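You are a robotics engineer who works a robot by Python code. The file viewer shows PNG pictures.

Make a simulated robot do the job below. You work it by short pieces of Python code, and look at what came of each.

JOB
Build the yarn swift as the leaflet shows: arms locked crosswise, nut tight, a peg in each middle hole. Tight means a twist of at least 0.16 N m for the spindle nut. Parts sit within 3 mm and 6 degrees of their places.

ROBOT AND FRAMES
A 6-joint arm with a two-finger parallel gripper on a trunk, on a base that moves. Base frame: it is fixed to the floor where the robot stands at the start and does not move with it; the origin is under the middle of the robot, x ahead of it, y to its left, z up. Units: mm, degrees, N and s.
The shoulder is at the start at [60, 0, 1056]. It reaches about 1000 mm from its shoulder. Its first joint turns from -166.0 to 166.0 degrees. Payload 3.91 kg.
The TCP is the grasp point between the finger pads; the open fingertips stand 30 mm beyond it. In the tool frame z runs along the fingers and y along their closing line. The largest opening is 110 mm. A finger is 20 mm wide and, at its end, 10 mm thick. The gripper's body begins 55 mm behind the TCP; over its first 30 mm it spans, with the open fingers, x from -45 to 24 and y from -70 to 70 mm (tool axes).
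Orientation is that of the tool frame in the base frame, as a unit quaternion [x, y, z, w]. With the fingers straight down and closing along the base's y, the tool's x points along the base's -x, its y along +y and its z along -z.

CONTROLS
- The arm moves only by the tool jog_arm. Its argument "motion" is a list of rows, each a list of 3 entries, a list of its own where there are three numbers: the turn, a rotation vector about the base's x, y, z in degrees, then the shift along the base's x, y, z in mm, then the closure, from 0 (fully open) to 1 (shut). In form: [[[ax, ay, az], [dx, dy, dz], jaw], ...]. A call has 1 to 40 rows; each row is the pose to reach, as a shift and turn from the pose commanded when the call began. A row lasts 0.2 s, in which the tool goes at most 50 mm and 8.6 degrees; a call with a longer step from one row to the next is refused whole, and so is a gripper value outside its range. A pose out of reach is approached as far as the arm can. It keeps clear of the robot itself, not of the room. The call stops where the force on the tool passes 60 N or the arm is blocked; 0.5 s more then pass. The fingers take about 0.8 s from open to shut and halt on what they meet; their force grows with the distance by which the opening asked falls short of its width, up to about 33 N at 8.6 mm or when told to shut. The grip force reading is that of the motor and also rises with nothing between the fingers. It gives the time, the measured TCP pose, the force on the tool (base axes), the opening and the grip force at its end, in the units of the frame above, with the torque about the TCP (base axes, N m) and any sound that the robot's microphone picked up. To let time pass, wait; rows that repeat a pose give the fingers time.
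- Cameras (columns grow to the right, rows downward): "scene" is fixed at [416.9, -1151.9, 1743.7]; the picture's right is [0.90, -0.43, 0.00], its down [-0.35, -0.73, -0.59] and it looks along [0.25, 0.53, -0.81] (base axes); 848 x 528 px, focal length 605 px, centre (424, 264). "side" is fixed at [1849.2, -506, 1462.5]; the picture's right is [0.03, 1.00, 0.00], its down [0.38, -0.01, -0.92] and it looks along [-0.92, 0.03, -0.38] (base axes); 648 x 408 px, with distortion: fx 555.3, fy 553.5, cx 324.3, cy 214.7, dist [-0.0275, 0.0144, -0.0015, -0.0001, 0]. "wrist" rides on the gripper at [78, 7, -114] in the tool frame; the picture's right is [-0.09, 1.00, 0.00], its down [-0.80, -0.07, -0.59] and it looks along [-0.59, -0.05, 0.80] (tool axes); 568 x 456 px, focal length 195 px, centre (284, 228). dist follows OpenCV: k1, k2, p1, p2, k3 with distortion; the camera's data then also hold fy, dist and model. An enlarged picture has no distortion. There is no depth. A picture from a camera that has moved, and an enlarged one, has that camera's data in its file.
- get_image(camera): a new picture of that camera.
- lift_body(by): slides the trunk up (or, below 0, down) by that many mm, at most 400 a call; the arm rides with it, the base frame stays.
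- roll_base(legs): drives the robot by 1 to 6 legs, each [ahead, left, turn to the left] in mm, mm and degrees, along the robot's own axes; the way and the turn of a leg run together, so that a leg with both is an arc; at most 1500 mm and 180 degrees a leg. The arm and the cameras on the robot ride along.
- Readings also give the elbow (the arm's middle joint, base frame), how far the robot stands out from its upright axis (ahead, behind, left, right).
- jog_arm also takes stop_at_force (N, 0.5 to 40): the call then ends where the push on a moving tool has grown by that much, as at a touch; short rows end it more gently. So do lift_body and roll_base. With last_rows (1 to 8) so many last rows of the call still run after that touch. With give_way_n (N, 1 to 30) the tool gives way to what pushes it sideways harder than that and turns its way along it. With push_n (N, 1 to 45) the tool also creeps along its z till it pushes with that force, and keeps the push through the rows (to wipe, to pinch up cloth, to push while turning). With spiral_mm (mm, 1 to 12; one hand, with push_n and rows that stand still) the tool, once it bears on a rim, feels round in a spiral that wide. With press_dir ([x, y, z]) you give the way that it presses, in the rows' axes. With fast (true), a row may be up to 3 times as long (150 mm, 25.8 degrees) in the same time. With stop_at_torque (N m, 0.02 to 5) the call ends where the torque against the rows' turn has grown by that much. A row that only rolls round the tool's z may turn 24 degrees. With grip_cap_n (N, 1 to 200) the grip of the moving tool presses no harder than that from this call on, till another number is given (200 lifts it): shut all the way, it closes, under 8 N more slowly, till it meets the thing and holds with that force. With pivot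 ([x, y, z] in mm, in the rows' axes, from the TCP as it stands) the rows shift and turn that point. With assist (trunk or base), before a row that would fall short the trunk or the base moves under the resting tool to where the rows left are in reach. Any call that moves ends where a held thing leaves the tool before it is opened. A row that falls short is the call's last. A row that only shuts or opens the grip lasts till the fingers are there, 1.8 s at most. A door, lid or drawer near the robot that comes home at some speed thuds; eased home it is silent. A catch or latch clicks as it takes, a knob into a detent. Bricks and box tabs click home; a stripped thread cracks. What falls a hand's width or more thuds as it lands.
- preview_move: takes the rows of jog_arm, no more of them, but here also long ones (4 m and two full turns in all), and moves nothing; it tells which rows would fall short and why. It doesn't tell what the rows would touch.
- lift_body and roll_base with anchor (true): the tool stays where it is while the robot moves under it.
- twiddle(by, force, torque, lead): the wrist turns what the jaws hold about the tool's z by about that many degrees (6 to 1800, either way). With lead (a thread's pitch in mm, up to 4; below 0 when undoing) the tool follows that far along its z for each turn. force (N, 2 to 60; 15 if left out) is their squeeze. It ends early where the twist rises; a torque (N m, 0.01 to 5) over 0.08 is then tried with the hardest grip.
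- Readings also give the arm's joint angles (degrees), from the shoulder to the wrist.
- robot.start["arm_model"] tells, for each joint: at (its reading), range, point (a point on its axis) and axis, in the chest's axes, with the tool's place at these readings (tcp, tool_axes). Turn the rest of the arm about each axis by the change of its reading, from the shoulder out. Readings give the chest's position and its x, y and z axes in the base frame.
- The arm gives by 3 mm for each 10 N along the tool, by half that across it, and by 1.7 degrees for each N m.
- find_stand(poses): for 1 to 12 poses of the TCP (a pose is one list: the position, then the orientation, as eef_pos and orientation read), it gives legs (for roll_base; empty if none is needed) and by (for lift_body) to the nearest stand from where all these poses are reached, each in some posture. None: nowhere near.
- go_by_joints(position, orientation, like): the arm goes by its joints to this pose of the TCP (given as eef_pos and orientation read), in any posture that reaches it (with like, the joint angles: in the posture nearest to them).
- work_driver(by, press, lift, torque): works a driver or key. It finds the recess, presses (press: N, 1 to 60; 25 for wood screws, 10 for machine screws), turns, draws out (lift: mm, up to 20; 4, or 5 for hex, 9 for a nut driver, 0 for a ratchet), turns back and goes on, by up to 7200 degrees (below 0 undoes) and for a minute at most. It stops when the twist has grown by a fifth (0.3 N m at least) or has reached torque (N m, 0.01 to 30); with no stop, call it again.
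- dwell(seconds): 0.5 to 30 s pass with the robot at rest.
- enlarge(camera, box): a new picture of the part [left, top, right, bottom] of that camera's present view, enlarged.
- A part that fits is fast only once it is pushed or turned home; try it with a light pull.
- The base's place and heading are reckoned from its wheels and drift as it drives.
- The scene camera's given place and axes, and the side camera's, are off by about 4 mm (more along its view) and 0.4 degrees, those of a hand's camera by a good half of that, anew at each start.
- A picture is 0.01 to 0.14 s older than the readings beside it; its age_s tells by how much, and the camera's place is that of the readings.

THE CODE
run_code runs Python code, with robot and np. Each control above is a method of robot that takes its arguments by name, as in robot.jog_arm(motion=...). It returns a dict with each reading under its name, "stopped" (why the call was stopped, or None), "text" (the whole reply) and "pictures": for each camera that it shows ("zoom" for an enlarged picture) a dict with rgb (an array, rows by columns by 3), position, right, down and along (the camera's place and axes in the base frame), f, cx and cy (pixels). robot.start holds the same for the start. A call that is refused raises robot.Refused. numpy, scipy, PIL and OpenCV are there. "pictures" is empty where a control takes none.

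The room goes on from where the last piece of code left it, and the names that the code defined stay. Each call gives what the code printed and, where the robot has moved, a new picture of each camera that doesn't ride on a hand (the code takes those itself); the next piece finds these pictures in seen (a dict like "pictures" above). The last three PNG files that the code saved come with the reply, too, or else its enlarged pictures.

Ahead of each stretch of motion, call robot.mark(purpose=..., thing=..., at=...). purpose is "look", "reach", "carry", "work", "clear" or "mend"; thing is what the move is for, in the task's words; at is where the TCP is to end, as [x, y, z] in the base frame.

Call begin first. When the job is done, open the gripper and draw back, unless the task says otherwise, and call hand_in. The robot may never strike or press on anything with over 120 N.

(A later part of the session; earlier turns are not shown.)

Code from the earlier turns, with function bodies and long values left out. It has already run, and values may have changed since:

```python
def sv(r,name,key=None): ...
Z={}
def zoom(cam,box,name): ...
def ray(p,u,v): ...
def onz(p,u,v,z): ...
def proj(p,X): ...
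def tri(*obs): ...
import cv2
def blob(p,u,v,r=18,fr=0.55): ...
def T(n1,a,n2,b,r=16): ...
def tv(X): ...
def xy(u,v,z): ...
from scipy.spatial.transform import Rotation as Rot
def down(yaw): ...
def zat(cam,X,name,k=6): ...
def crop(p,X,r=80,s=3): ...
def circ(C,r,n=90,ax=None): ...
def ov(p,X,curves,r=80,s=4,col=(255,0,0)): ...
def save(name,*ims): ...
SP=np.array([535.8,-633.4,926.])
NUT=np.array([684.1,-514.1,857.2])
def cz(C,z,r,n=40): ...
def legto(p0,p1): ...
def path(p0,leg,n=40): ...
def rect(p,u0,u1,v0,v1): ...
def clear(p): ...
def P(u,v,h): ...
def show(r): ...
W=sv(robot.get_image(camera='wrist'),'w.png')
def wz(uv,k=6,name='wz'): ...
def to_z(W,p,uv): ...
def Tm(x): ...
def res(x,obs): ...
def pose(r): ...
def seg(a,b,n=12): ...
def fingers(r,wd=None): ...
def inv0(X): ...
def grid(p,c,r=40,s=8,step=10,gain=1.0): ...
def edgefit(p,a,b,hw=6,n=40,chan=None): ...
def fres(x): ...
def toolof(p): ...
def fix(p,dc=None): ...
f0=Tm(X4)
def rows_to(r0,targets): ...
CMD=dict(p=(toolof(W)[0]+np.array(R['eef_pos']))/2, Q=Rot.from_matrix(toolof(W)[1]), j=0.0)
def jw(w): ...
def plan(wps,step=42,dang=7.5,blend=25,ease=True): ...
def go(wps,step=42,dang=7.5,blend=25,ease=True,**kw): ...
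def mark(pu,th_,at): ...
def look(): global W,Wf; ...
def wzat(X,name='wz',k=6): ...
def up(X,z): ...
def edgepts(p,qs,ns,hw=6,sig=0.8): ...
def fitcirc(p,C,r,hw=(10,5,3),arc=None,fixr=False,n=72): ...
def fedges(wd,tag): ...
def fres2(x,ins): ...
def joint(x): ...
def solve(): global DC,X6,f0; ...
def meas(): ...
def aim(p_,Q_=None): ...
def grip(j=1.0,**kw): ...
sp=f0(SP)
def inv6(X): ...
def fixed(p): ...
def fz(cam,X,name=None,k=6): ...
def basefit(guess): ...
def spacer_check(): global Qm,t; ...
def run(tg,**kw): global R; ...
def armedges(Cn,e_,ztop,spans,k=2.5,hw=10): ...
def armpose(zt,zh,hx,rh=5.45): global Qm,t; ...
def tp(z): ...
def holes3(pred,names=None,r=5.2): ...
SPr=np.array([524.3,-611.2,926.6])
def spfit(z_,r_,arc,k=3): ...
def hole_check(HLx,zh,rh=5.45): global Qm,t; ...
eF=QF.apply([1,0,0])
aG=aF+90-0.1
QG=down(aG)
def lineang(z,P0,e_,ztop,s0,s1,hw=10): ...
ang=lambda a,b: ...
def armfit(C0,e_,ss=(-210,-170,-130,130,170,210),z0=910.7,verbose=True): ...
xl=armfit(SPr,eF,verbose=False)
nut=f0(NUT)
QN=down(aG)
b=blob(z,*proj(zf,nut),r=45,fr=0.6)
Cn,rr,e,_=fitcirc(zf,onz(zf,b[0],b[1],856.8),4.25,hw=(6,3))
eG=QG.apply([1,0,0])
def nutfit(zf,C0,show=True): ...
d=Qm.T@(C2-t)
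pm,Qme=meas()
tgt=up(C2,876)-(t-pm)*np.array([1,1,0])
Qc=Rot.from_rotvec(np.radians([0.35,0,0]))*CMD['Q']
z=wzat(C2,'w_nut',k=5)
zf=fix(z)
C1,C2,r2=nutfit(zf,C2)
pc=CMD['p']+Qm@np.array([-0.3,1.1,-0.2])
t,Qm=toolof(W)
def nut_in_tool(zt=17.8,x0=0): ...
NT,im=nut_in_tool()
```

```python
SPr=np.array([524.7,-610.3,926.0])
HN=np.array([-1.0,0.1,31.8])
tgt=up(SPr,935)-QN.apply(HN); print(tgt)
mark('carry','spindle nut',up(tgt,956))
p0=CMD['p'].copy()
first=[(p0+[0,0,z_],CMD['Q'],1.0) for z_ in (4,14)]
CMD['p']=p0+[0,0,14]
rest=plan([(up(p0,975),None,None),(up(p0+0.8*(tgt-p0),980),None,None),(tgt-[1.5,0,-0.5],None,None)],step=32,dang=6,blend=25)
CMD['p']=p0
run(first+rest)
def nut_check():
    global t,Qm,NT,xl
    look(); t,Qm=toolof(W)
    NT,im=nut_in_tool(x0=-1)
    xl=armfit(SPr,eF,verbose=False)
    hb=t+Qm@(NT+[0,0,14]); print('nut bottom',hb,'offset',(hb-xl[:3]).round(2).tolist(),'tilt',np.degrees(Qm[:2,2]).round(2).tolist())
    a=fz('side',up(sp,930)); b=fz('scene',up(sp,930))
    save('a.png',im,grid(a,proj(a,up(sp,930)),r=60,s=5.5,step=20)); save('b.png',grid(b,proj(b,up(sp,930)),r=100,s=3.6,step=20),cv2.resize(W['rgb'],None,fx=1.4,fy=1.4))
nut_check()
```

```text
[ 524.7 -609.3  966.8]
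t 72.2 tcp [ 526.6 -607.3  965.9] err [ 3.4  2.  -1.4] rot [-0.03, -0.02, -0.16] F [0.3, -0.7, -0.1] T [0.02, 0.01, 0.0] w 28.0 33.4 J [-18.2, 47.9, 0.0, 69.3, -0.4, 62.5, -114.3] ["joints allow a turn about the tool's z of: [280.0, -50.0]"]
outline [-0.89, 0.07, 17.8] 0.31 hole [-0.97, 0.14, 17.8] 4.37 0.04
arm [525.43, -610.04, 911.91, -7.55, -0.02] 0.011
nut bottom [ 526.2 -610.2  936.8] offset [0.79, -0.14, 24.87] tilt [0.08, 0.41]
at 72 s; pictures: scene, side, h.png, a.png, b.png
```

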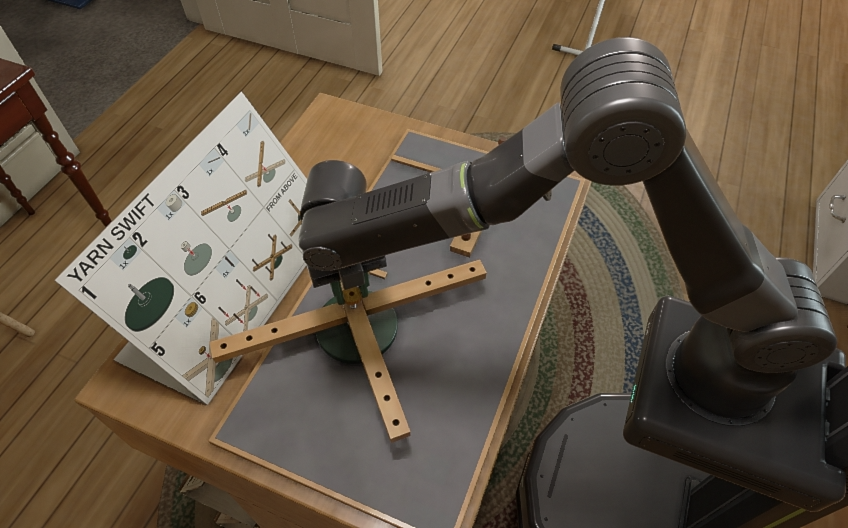

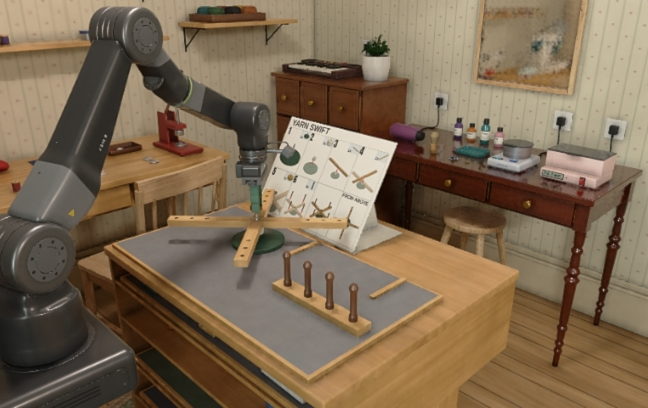

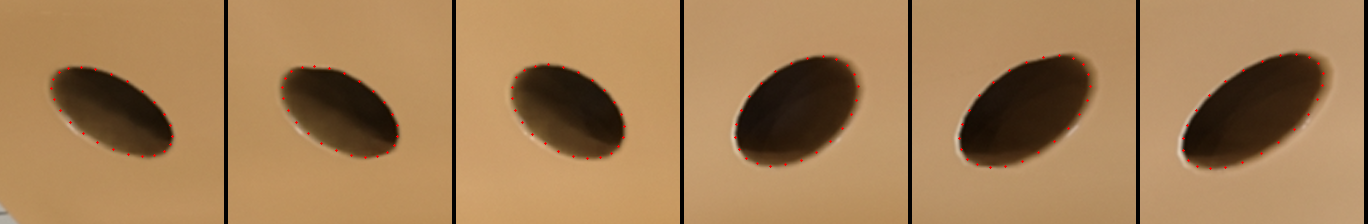

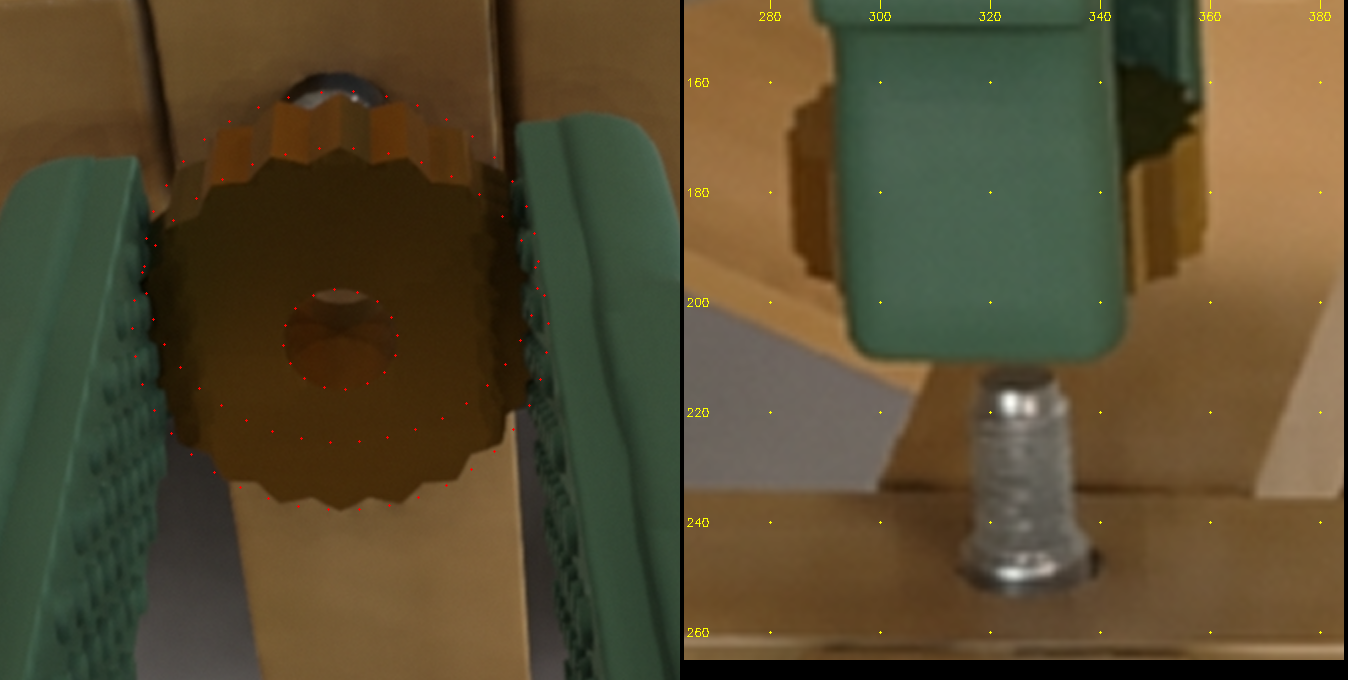

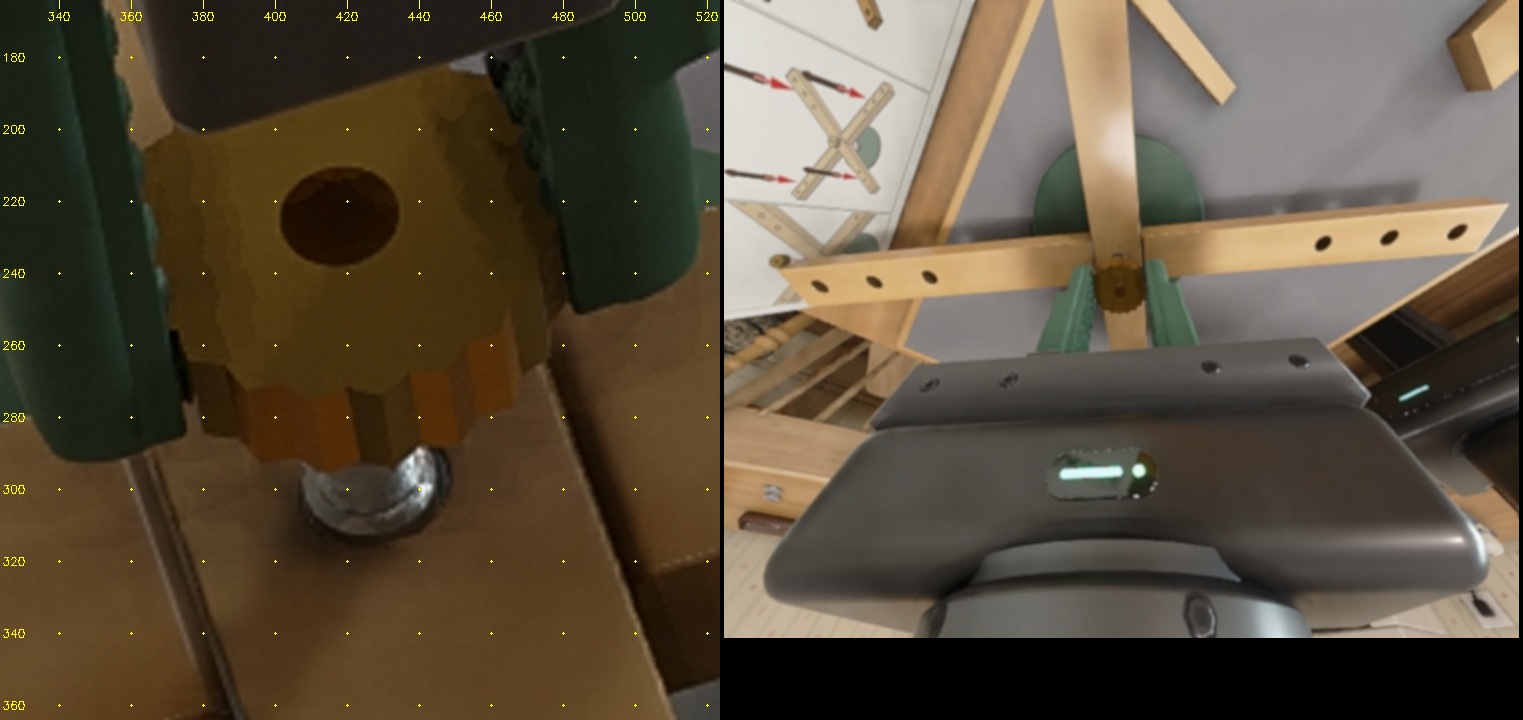

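```python
za,zb_=Z['scene_sp'],Z['side_sp']
qa=np.array([335,151])/4+proj(za,SP-[0,0,28])-95; qb=np.array([1129-764,141])/4+proj(zb_,SP-[0,0,28])-95
Ta,ra,_,_=fitcirc(za,onz(za,*qa,925.8),3.0,hw=(3,2)); Tb=onz(zb_,*qb,925.8); print(Ta,ra,Tb)
TIP={'scene':f0(Ta),'side':f0(Tb)}
def lateral(cam,z,uv,ref):
    o,d=ray(z,*uv); h=(ref-o)*[1,1,0]; D=np.linalg.norm(h); h/=D; n=np.array([h[1],-h[0],0])
    X=o+d*D/(d@h); return n[:2],float((X-ref)@n),X[2]
def solve_off(o1,o2):
    A=np.array([o1[0],o2[0]]); print(o1,o2); return np.linalg.solve(A,[o1[1],o2[1]])
b=Z['fscene']; a=Z['fside']
bb=blob(b,418,224,r=24,fr=0.5); print(bb)
l=edgefit(a,(283.5,172),(284.3,188),hw=3); r_=edgefit(a,(359,170),(359.6,186),hw=3); print(l,r_)
uv=(l[0]+l[1]+r_[0]+r_[1])/4
print(solve_off(lateral('scene',b,bb[:2],TIP['scene']),lateral('side',a,uv,TIP['side'])).round(2).tolist())
print('tip now in side', proj(a,TIP['side']))
```

```text
[ 535.8 -632.4  925.8] 2.997827860433252 [ 536.3 -633.7  925.8]
(417.9428359317001, 224.13412521653055, np.int32(33), np.int32(27))
(array([283.3, 172. ]), array([284.1, 188. ]), 0.0219138223991459) (array([358.8, 170. ]), array([359.6, 186. ]), 0.02906767418710859)
(array([ 1. , -0.3]), 1.3057594526690823, np.float64(947.7075640338244)) (array([-0.,  1.]), -0.7419830387813107, np.float64(941.8604366164658))
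[1.16, -0.69]
tip now in side [325.  213.6]
at 72 s; pictures: none, as the robot has not moved
```

```python
p0=CMD['p'].copy()
run([(p0+[-0.3,0.6,-z_],CMD['Q'],1.0) for z_ in np.linspace(3,18,7)],stop_at_force=4)
nut_check()
def nut_fixed():
    b=Z['fscene']; a=Z['fside']; Xn=t+Qm@NT
    bb=blob(b,*proj(b,Xn),r=26,fr=0.5); o1=lateral('scene',b,bb[:2],TIP['scene']); print(bb,o1)
nut_fixed()
```

```text
t 74.2 tcp [ 524.4 -607.4  950.3] err [ 1.5  1.3 -0. ] rot [0.23, 0.21, -0.08] F [-2.6, 2.1, -0.5] T [-0.01, -0.02, 0.01] w 27.6 33.1 J [-18.3, 49.2, 0.0, 69.9, -0.5, 60.4, -114.1] ["joints allow a turn about the tool's z of: [280.0, -50.0]", "stopped in row 7: the force on the tool changed by as much as was asked; the commanded pose now lies on the row's line, as far along as the tool got"]
outline [-0.83, 0.06, 17.8] 0.33 hole [-1.01, 0.08, 17.8] 4.38 0.02
arm [525.5, -610.58, 910.02, -7.64, -0.04] 0.013
nut bottom [ 525.1 -610.2  919.1] offset [-0.37, 0.38, 9.09] tilt [-0.13, 0.51]
(419.3847908745247, 257.3429657794677, np.int32(32), np.int32(28)) (array([ 1. , -0.3]), 0.1493321965886567, np.float64(931.924048894004))
at 74 s; pictures: scene, side, h.png, a.png, b.png
```

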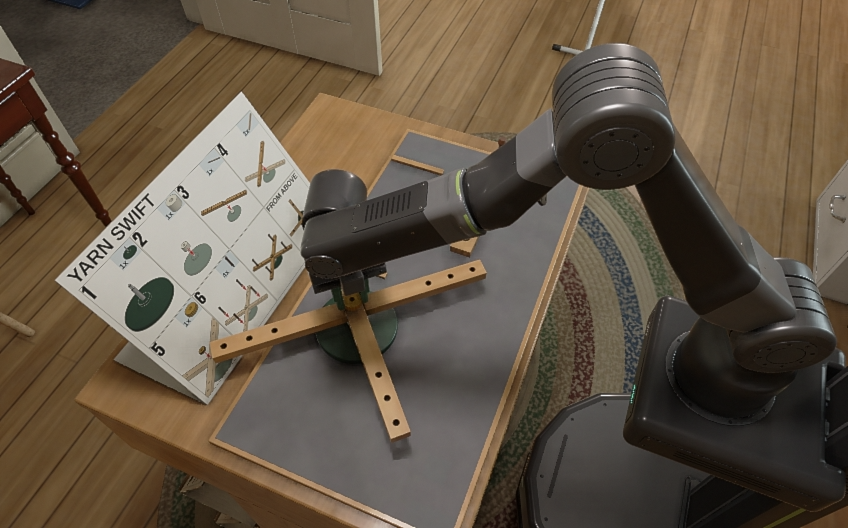

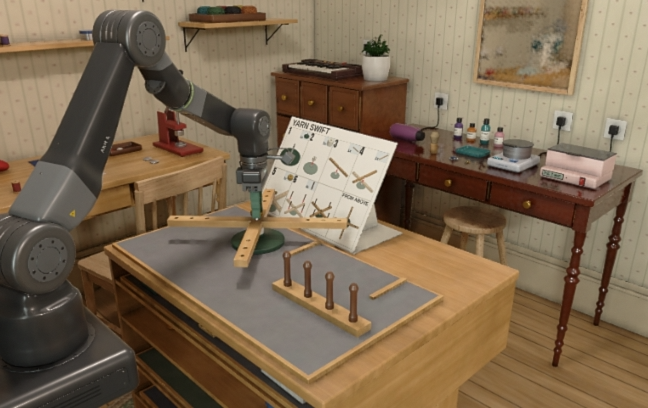

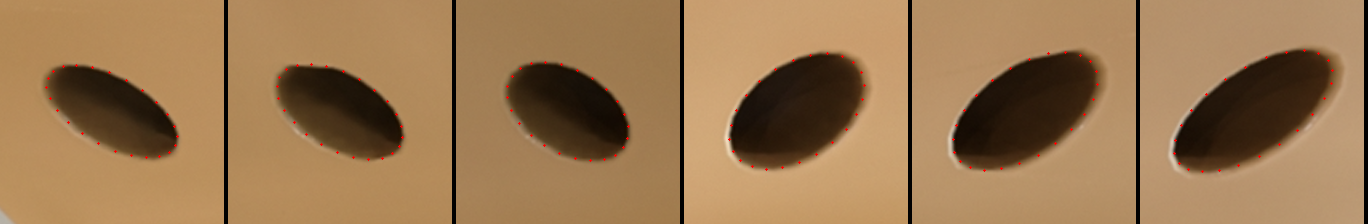

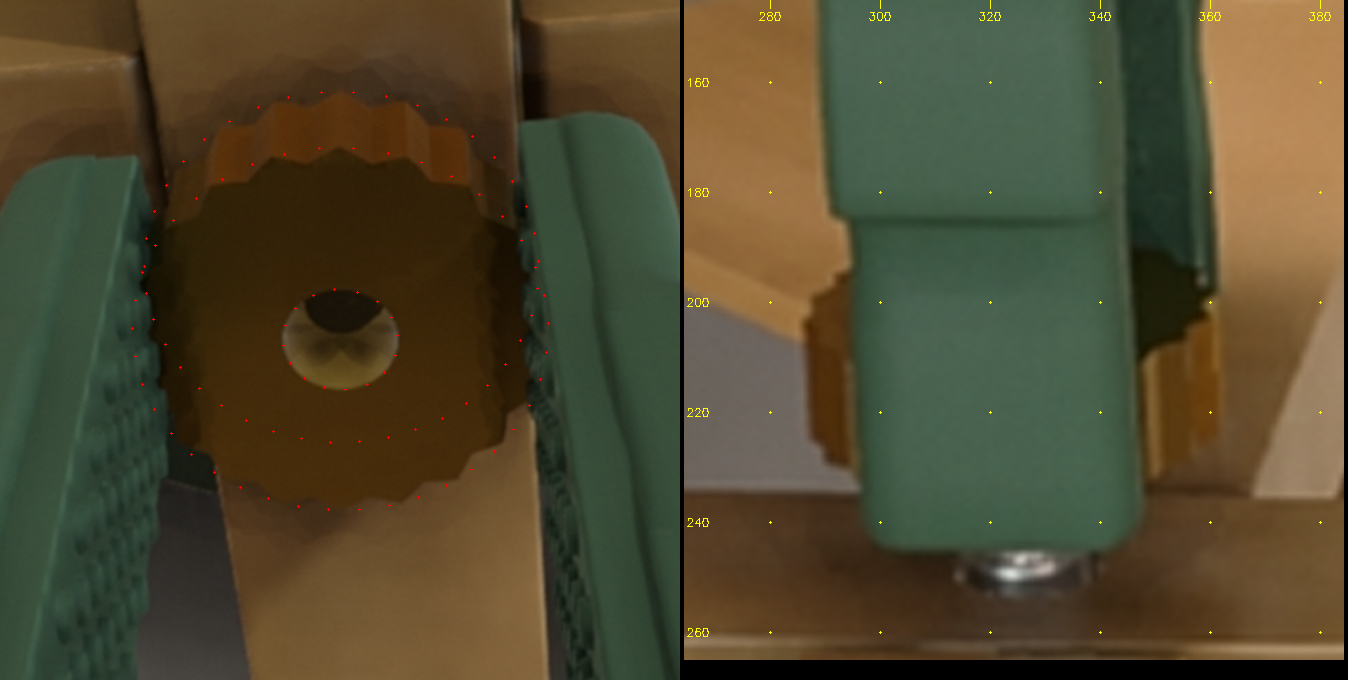

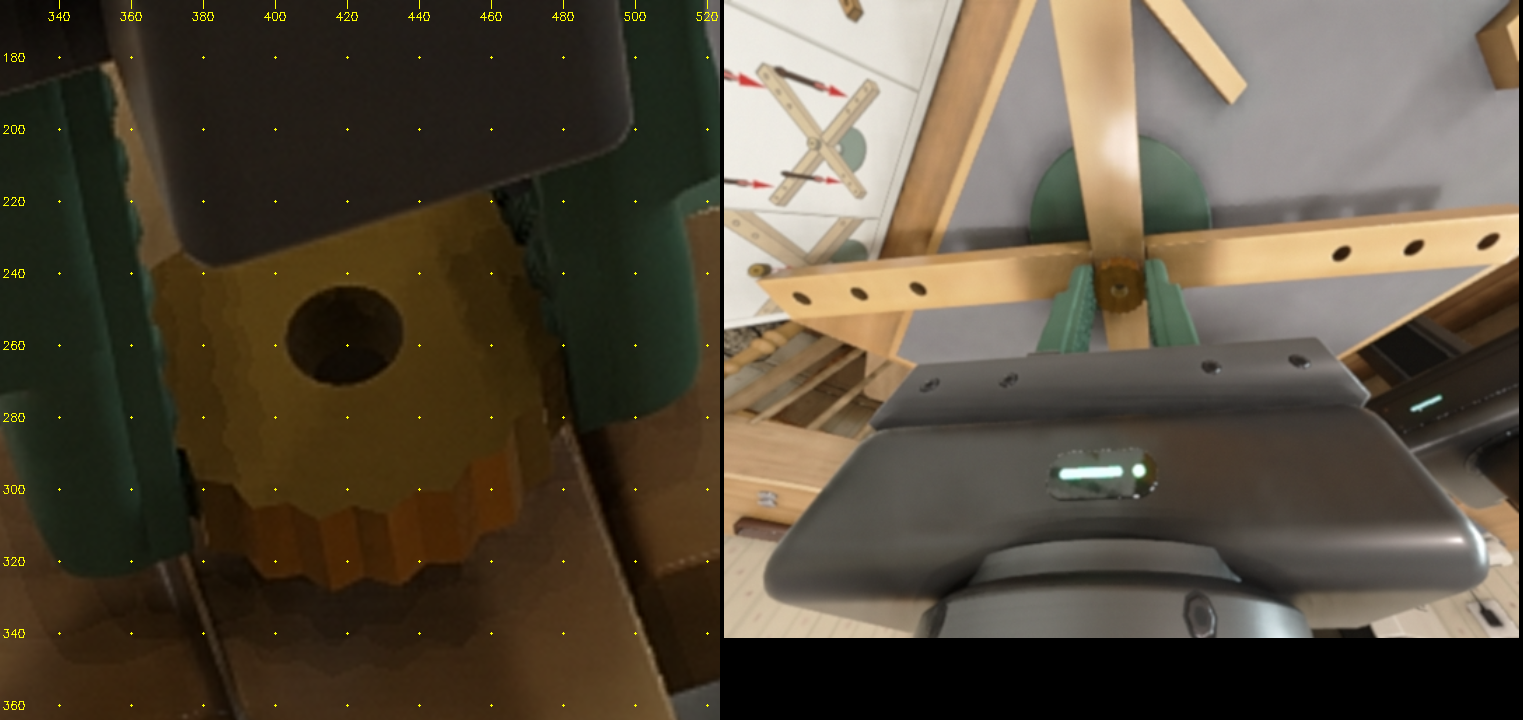

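```python
mark('work','spindle nut',up(SPr,944))
zt=CMD['Q'].apply([0,0,1]); piv=CMD['Q'].apply([-0.9,0.05,0])
rows=[[(zt*a).tolist(),[-0.3,0.25,0.0],1.0] for a in np.arange(1,13)*22.0]
Q0=CMD['Q']; p0=CMD['p'].copy()
try:
    R=robot.jog_arm(motion=rows,pivot=piv.tolist(),push_n=4,stop_at_torque=0.15)
    print(R['text'])
except robot.Refused as e: print('refused',e)
```

```text
t: 77.3
eef_pos: [522.0, -609.8, 949.2]
orientation: [0.015, 1.0, 0.001, 0.003]
ft_force: [-4.0, -1.8, 3.4]
wrist_torque: [-0.17, 0.12, 0.04]
gripper_width: 27.6
gripper_force: 33.0
joint angles: [-18.5, 49.6, 0.0, 69.3, -0.2, 61.1, 150.0]
elbow: [735.9, -820.5, 1372.8]
joints allow a turn about the tool's z of: [20.0, -320.0]
trunk travel left (down, up): [-471.0, 69.0]
robot x, y, heading: [1023.9, -1017.8, 129.8]
stands out: [721.0, 280.0, 280.0, 280.0]
chest position: [1024.1, -1020.4, 1057.2]
chest axes: [[-0.6395, 0.7688, -0.0015], [-0.7688, -0.6395, -0.0009], [-0.0016, 0.0006, 1.0]]
at 77 s; pictures: scene, side
```

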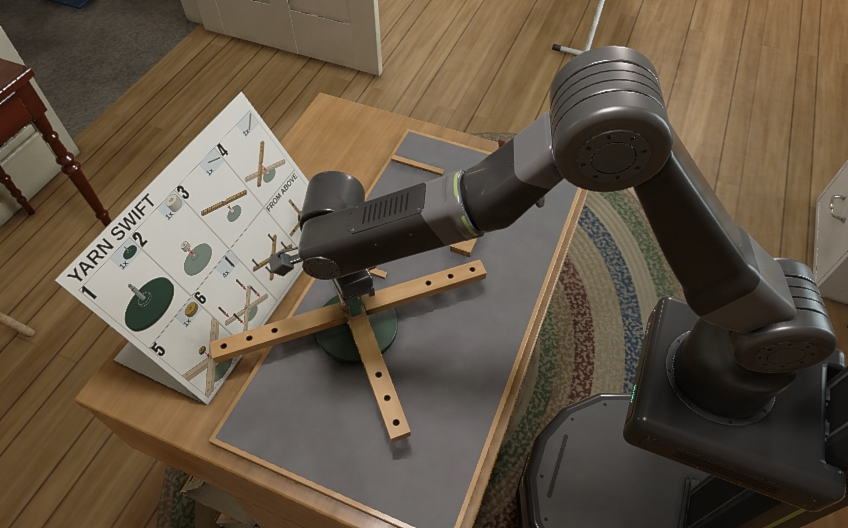

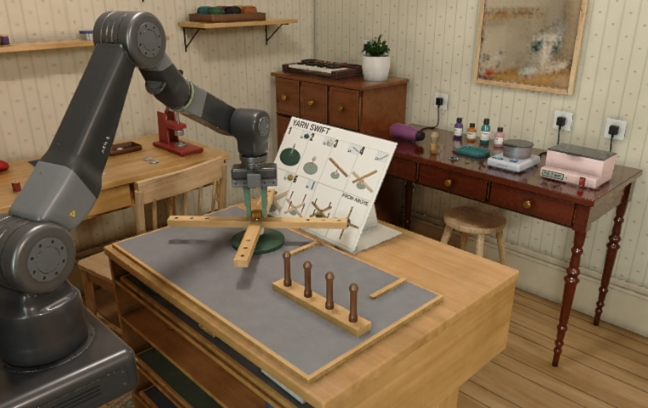

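```python
Qn=Rot.from_rotvec(np.radians(zt*264))*Q0
CMD.update(Q=Qn,p=up(p0+[-0.3,0.25,0]+piv-Rot.from_rotvec(np.radians(zt*264)).apply(piv),R['eef_pos'][2]-0.8),j=1.0); print(CMD['p'])
look(); t,Qm=toolof(W)
NT,im=nut_in_tool(x0=-1)
xl=armfit(SPr,eG,verbose=False)
hb=t+Qm@(NT+[0,0,14]); print('nut bottom',hb,'offset',(hb-xl[:3]).round(2).tolist(),'tilt',np.degrees(Qm[:2,2]).round(2).tolist())
a=fz('side',up(sp,930)); save('a.png',im,grid(a,proj(a,up(sp,925)),r=55,s=7,step=10))
```

```text
[ 521.7 -609.4  948.4]
outline [-0.88, 0.27, 17.8] 0.34 hole [-1.04, 0.11, 17.8] 4.28 0.01
arm [524.59, -610.23, 910.33, 81.7, 0.08] 0.017
nut bottom [ 523.5 -610.6  918.4] offset [-1.13, -0.35, 8.12] tilt [0.09, 0.22]
at 77 s; pictures: h.png, a.png
```

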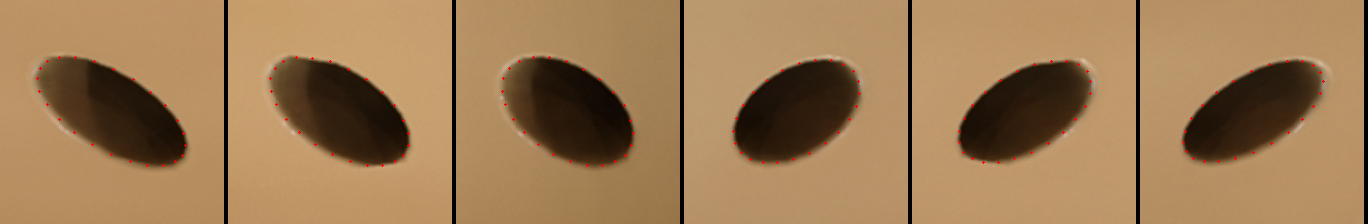

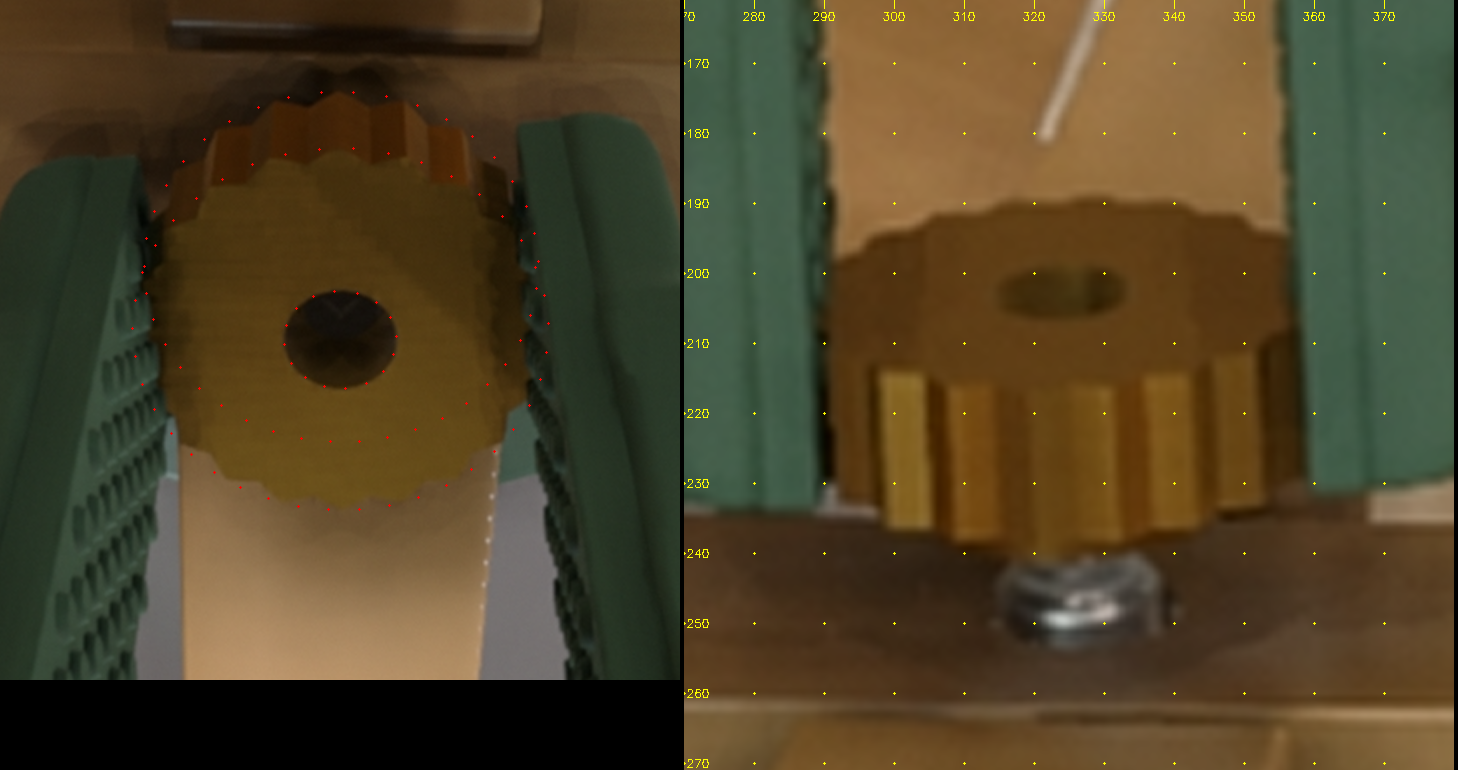

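```python
zt=CMD['Q'].apply([0,0,1]); Q0=CMD['Q']; pc=CMD['p']+[0.45,-0.25,0.8]
tg=[(CMD['p']+[0,0,0.8],Q0,jw(41))]+[(pc,Rot.from_rotvec(np.radians(-zt*a))*Q0,jw(41)) for a in np.arange(1,13)*22.0]
try: run(tg)
except robot.Refused as e: print('refused',e)
look(); t,Qm=toolof(W)
xl=armfit(SPr,eF,verbose=False)
zn=float((Qm.T@(xl[:3]-t))[2])-22.1; print('nut top in tool',zn)
NT,im=nut_in_tool(zt=zn,x0=0); print('arm centre in tool',Qm.T@(xl[:3]-t))
a=fz('side',up(sp,930)); save('a.png',im,grid(a,proj(a,up(sp,925)),r=55,s=7,step=10))
```

```text
t 81.2 tcp [ 524.4 -609.9  948.2] err [ 2.3 -0.3 -1. ] rot [-0.2, -0.17, 0.32] F [0.2, 0.4, -0.8] T [0.02, -0.03, 0.0] w 40.9 0.0 J [-18.3, 49.5, 0.0, 69.6, -0.2, 60.9, -114.5] ["joints allow a turn about the tool's z of: [280.0, -50.0]"]
arm [524.87, -609.82, 909.05, -6.95, 0.09] 0.013
nut top in tool 17.00384363238097
outline [0.04, -0.52, 17.0] 0.31 hole [-0.08, -0.24, 17.0] 4.38 0.03
arm centre in tool [-0.3  0.1 39.1]
at 81 s; pictures: scene, side, h.png, a.png
```

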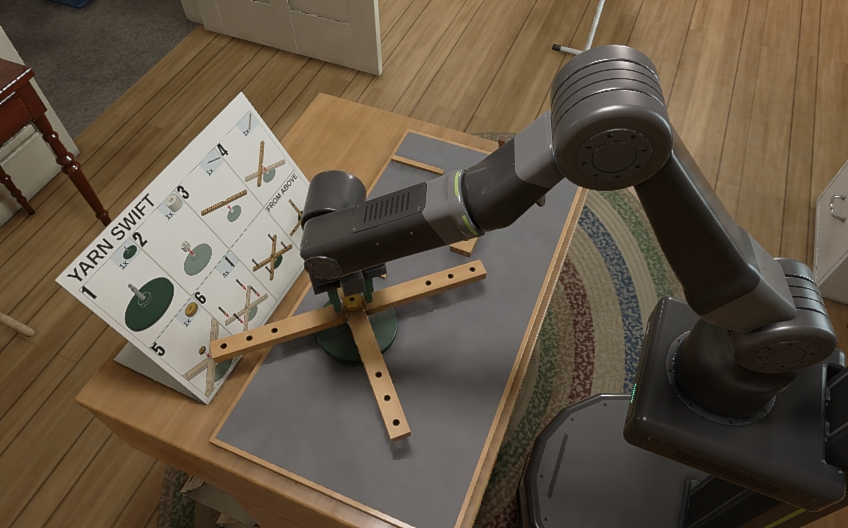

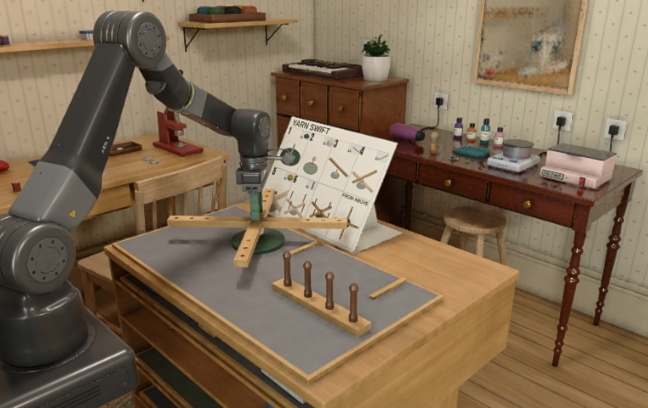

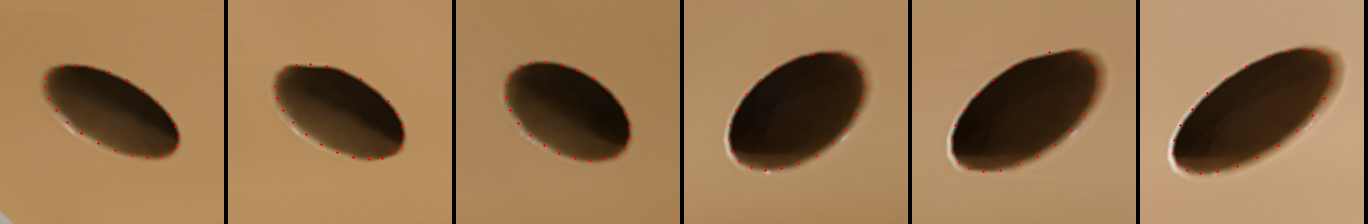

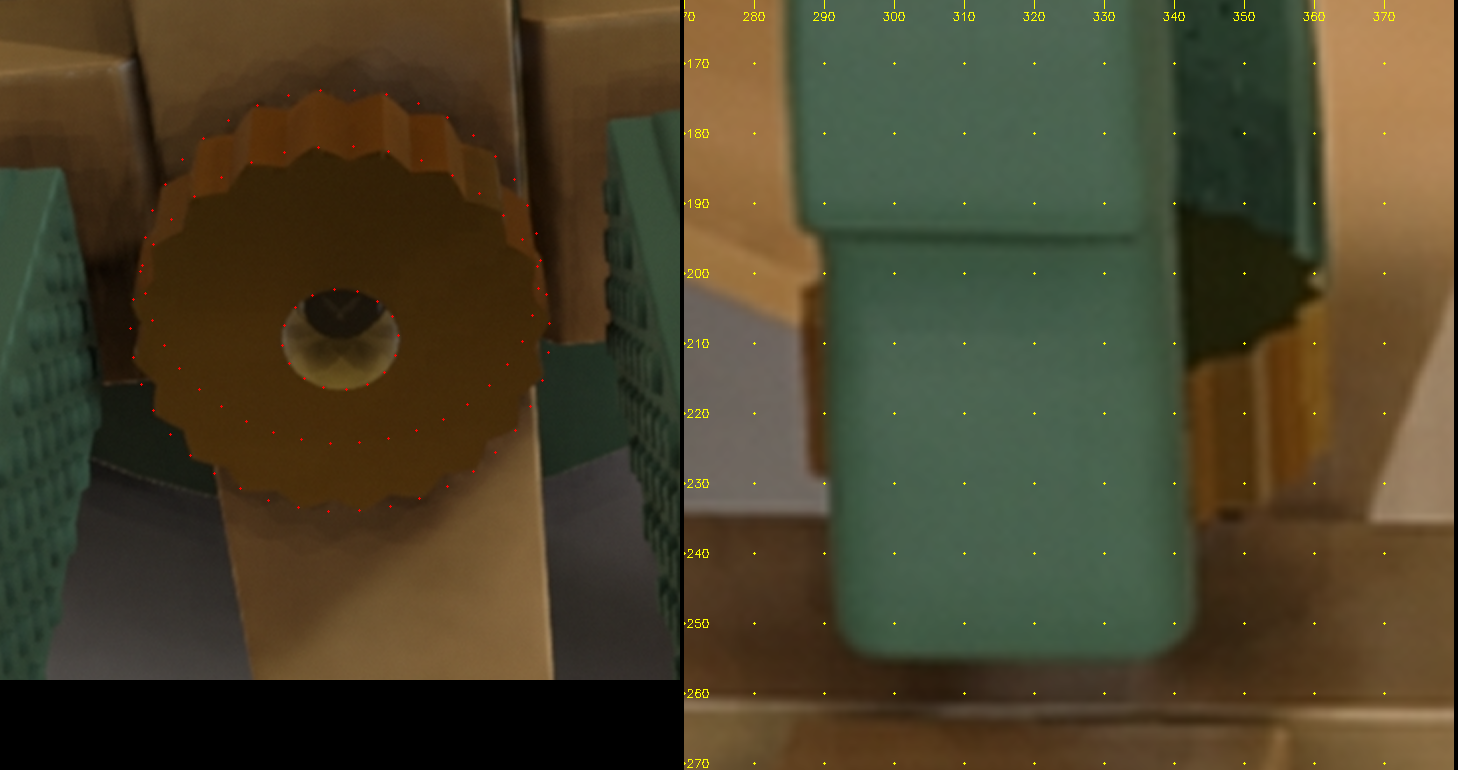

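```python
mark('work','spindle nut',up(SPr,942.5))
R=robot.twiddle(by=1800,force=15,torque=0.24,lead=1.25); print(R['text'])
look(); t,Qm=toolof(W)
a=fz('side',up(sp,930)); b=fz('scene',up(sp,925))
save('a.png',grid(a,proj(a,up(sp,920)),r=55,s=6,step=10),crop(b,up(sp,920),110,3)); save('b.png',cv2.resize(W['rgb'],None,fx=1.4,fy=1.4))
```

```text
t: 143.8
eef_pos: [524.6, -610.8, 943.8]
orientation: [-0.016, 1.0, 0.001, 0.004]
ft_force: [-0.5, -0.6, -0.3]
mean force: [-0.15, 0.0, -0.22]
wrist_torque: [0.03, 0.0, -0.02]
gripper_width: 44.4
gripper_force: 0.1
joint angles: [-18.4, 49.9, 0.0, 69.6, -0.3, 60.7, 146.6]
elbow: [734.4, -821.7, 1373.1]
trunk travel left (down, up): [-471.0, 69.0]
robot x, y, heading: [1023.9, -1017.9, 129.8]
stands out: [716.0, 280.0, 280.0, 280.0]
chest position: [1024.3, -1020.2, 1057.2]
chest axes: [[-0.6395, 0.7688, -0.0016], [-0.7688, -0.6395, -0.0006], [-0.0015, 0.0008, 1.0]]
fingers rolled: 1160.0
strokes: 7
at 144 s; pictures: scene, side, a.png, b.png
```

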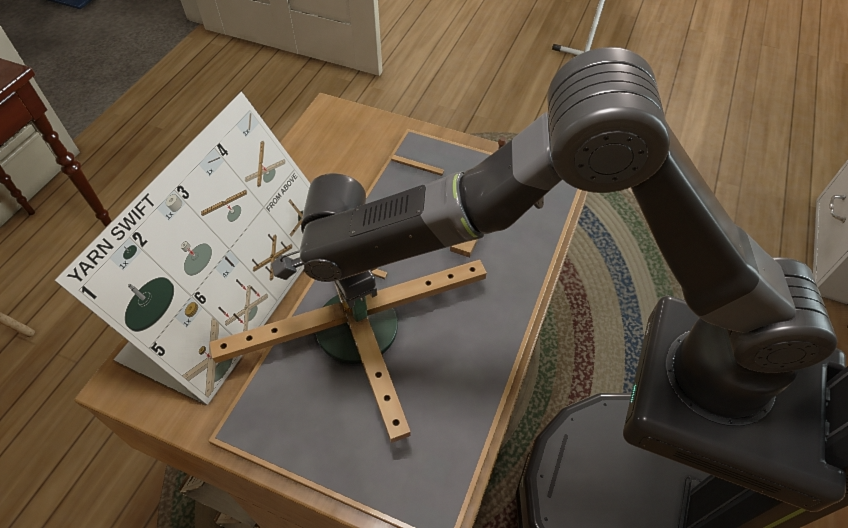

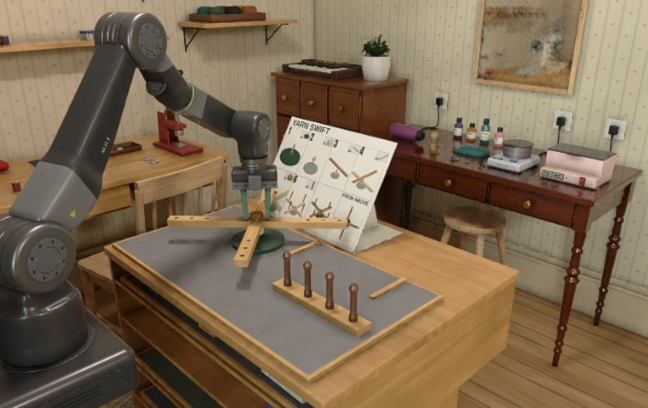

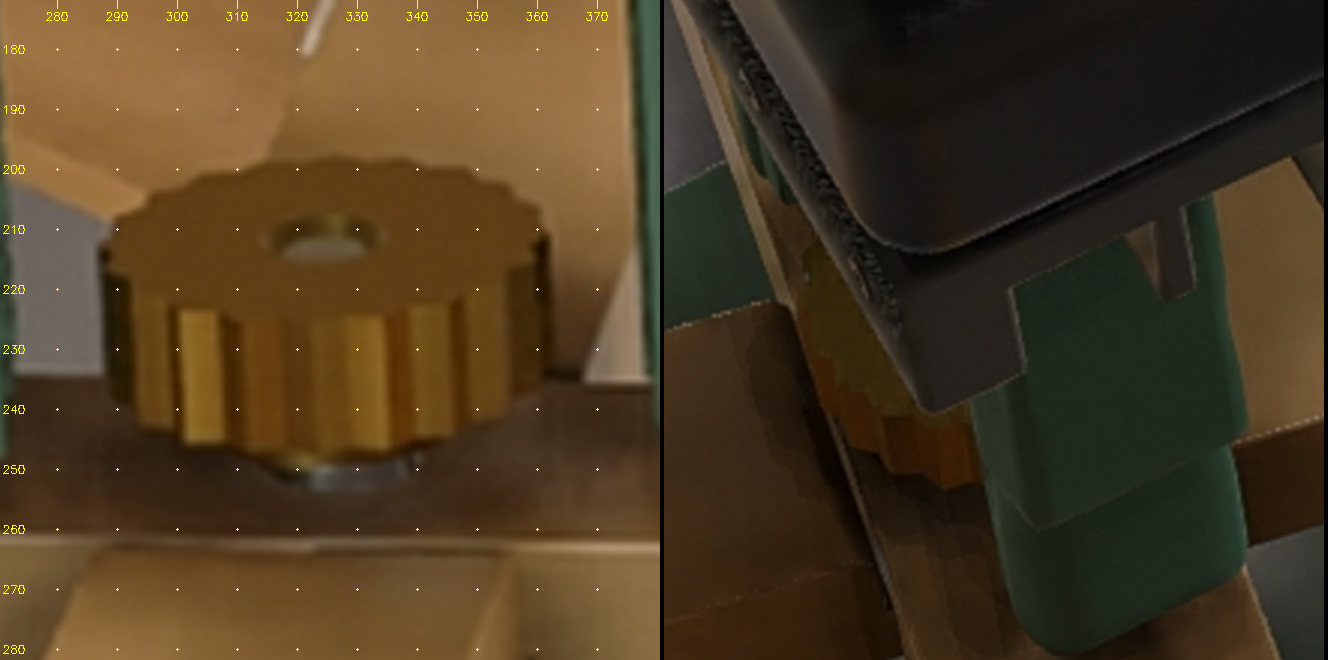

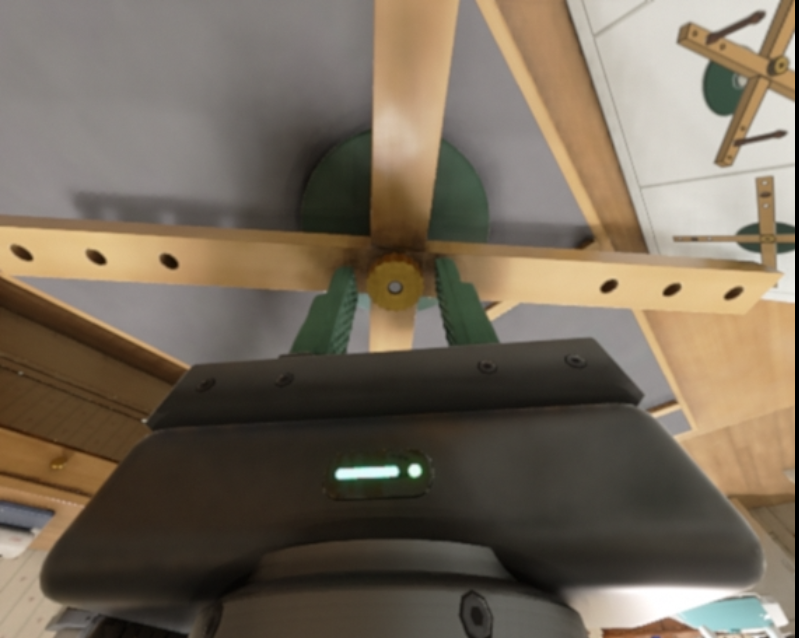

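```python
print(R['stopped'],[k for k in R])
R=robot.twiddle(by=800,force=15,torque=0.24,lead=1.25); print(R['text'])
look(); t,Qm=toolof(W)
a=fz('side',up(sp,930)); b=fz('scene',up(sp,925))
save('a.png',grid(a,proj(a,up(sp,920)),r=55,s=6,step=10),crop(b,up(sp,920),110,3)); save('b.png',cv2.resize(W['rgb'],None,fx=1.4,fy=1.4),wzat(up(SPr,925),'w_nut',k=5)['rgb'])
```

```text
None ['stopped', 'text', 't', 'eef_pos', 'orientation', 'ft_force', 'mean force', 'wrist_torque', 'gripper_width', 'gripper_force', 'joint angles', 'elbow', 'trunk travel left (down, up)', 'robot x, y, heading', 'stands out', 'chest position', 'chest axes', 'fingers rolled', 'strokes', 'pictures']
t: 163.2
eef_pos: [523.2, -611.1, 945.3]
orientation: [0.996, -0.089, 0.007, -0.001]
ft_force: [-0.2, 0.1, -0.3]
mean force: [-0.31, 0.21, 0.16]
wrist_torque: [0.02, 0.0, -0.02]
gripper_width: 44.3
gripper_force: 0.0
joint angles: [-18.5, 50.1, 0.0, 69.3, -0.5, 61.1, -21.3]
elbow: [733.3, -818.3, 1367.2]
trunk travel left (down, up): [-471.0, 69.0]
robot x, y, heading: [1024.0, -1017.9, 129.8]
stands out: [693.0, 280.0, 280.0, 280.0]
chest position: [1024.3, -1020.2, 1057.2]
chest axes: [[-0.6395, 0.7688, -0.0016], [-0.7688, -0.6395, -0.0006], [-0.0015, 0.0008, 1.0]]
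fingers rolled: 1.0
strokes: 2
stopped: the twist at the wrist rose to the torque asked for
at 163 s; pictures: scene, side, a.png, b.png
```

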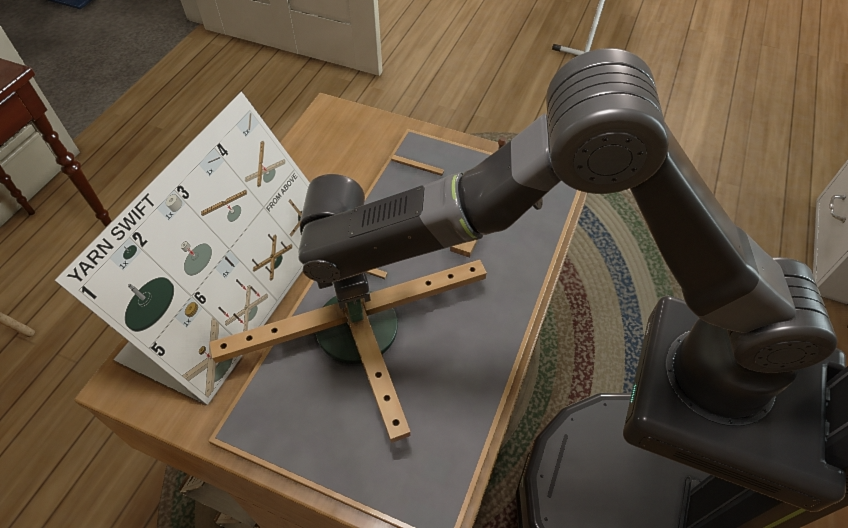

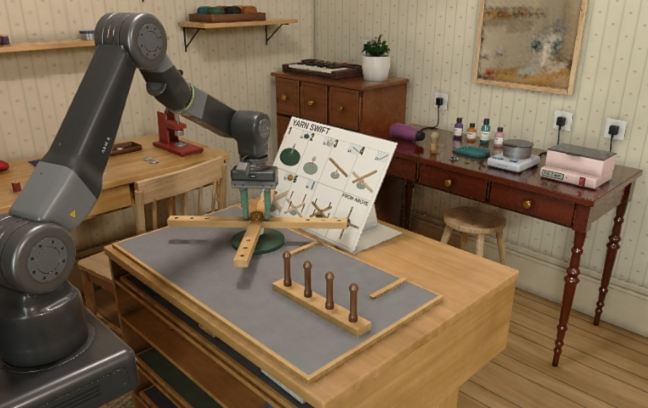

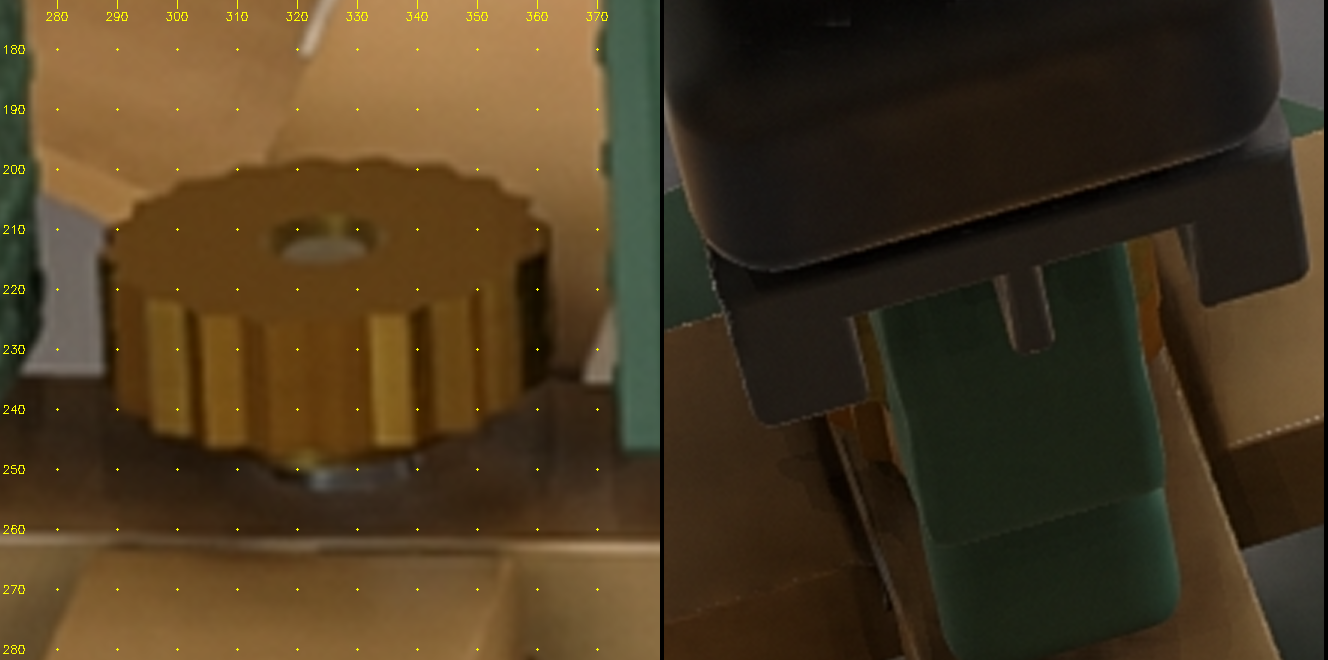

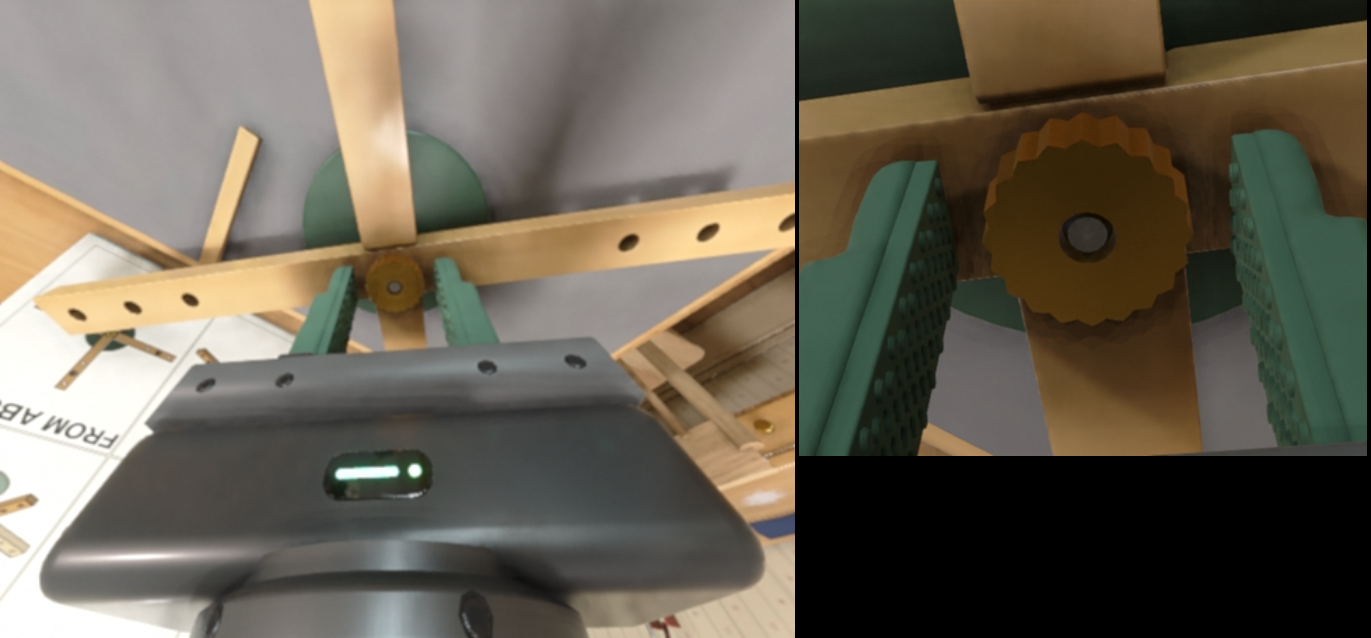

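```python
xl=armfit(SPr,eG,verbose=False)
ac=Qm.T@(xl[:3]-t); print('arm centre in tool',ac.round(2).tolist())
NT,im=nut_in_tool(zt=ac[2]-17.3,x0=0); save('a.png',im)
pm,Qme=meas(); print(pm,np.degrees(Qm[:2,2]))
```

```text
arm [524.37, -610.28, 909.99, 82.92, -0.01] 0.016
arm centre in tool [0.9, -0.6, 34.68]
outline [0.89, -0.3, 17.38] 0.25 hole [1.02, -0.12, 17.38] 4.31 0.02
[ 523.1 -610.9  945. ] [0.8 0. ]
at 163 s; pictures: h.png, a.png
```

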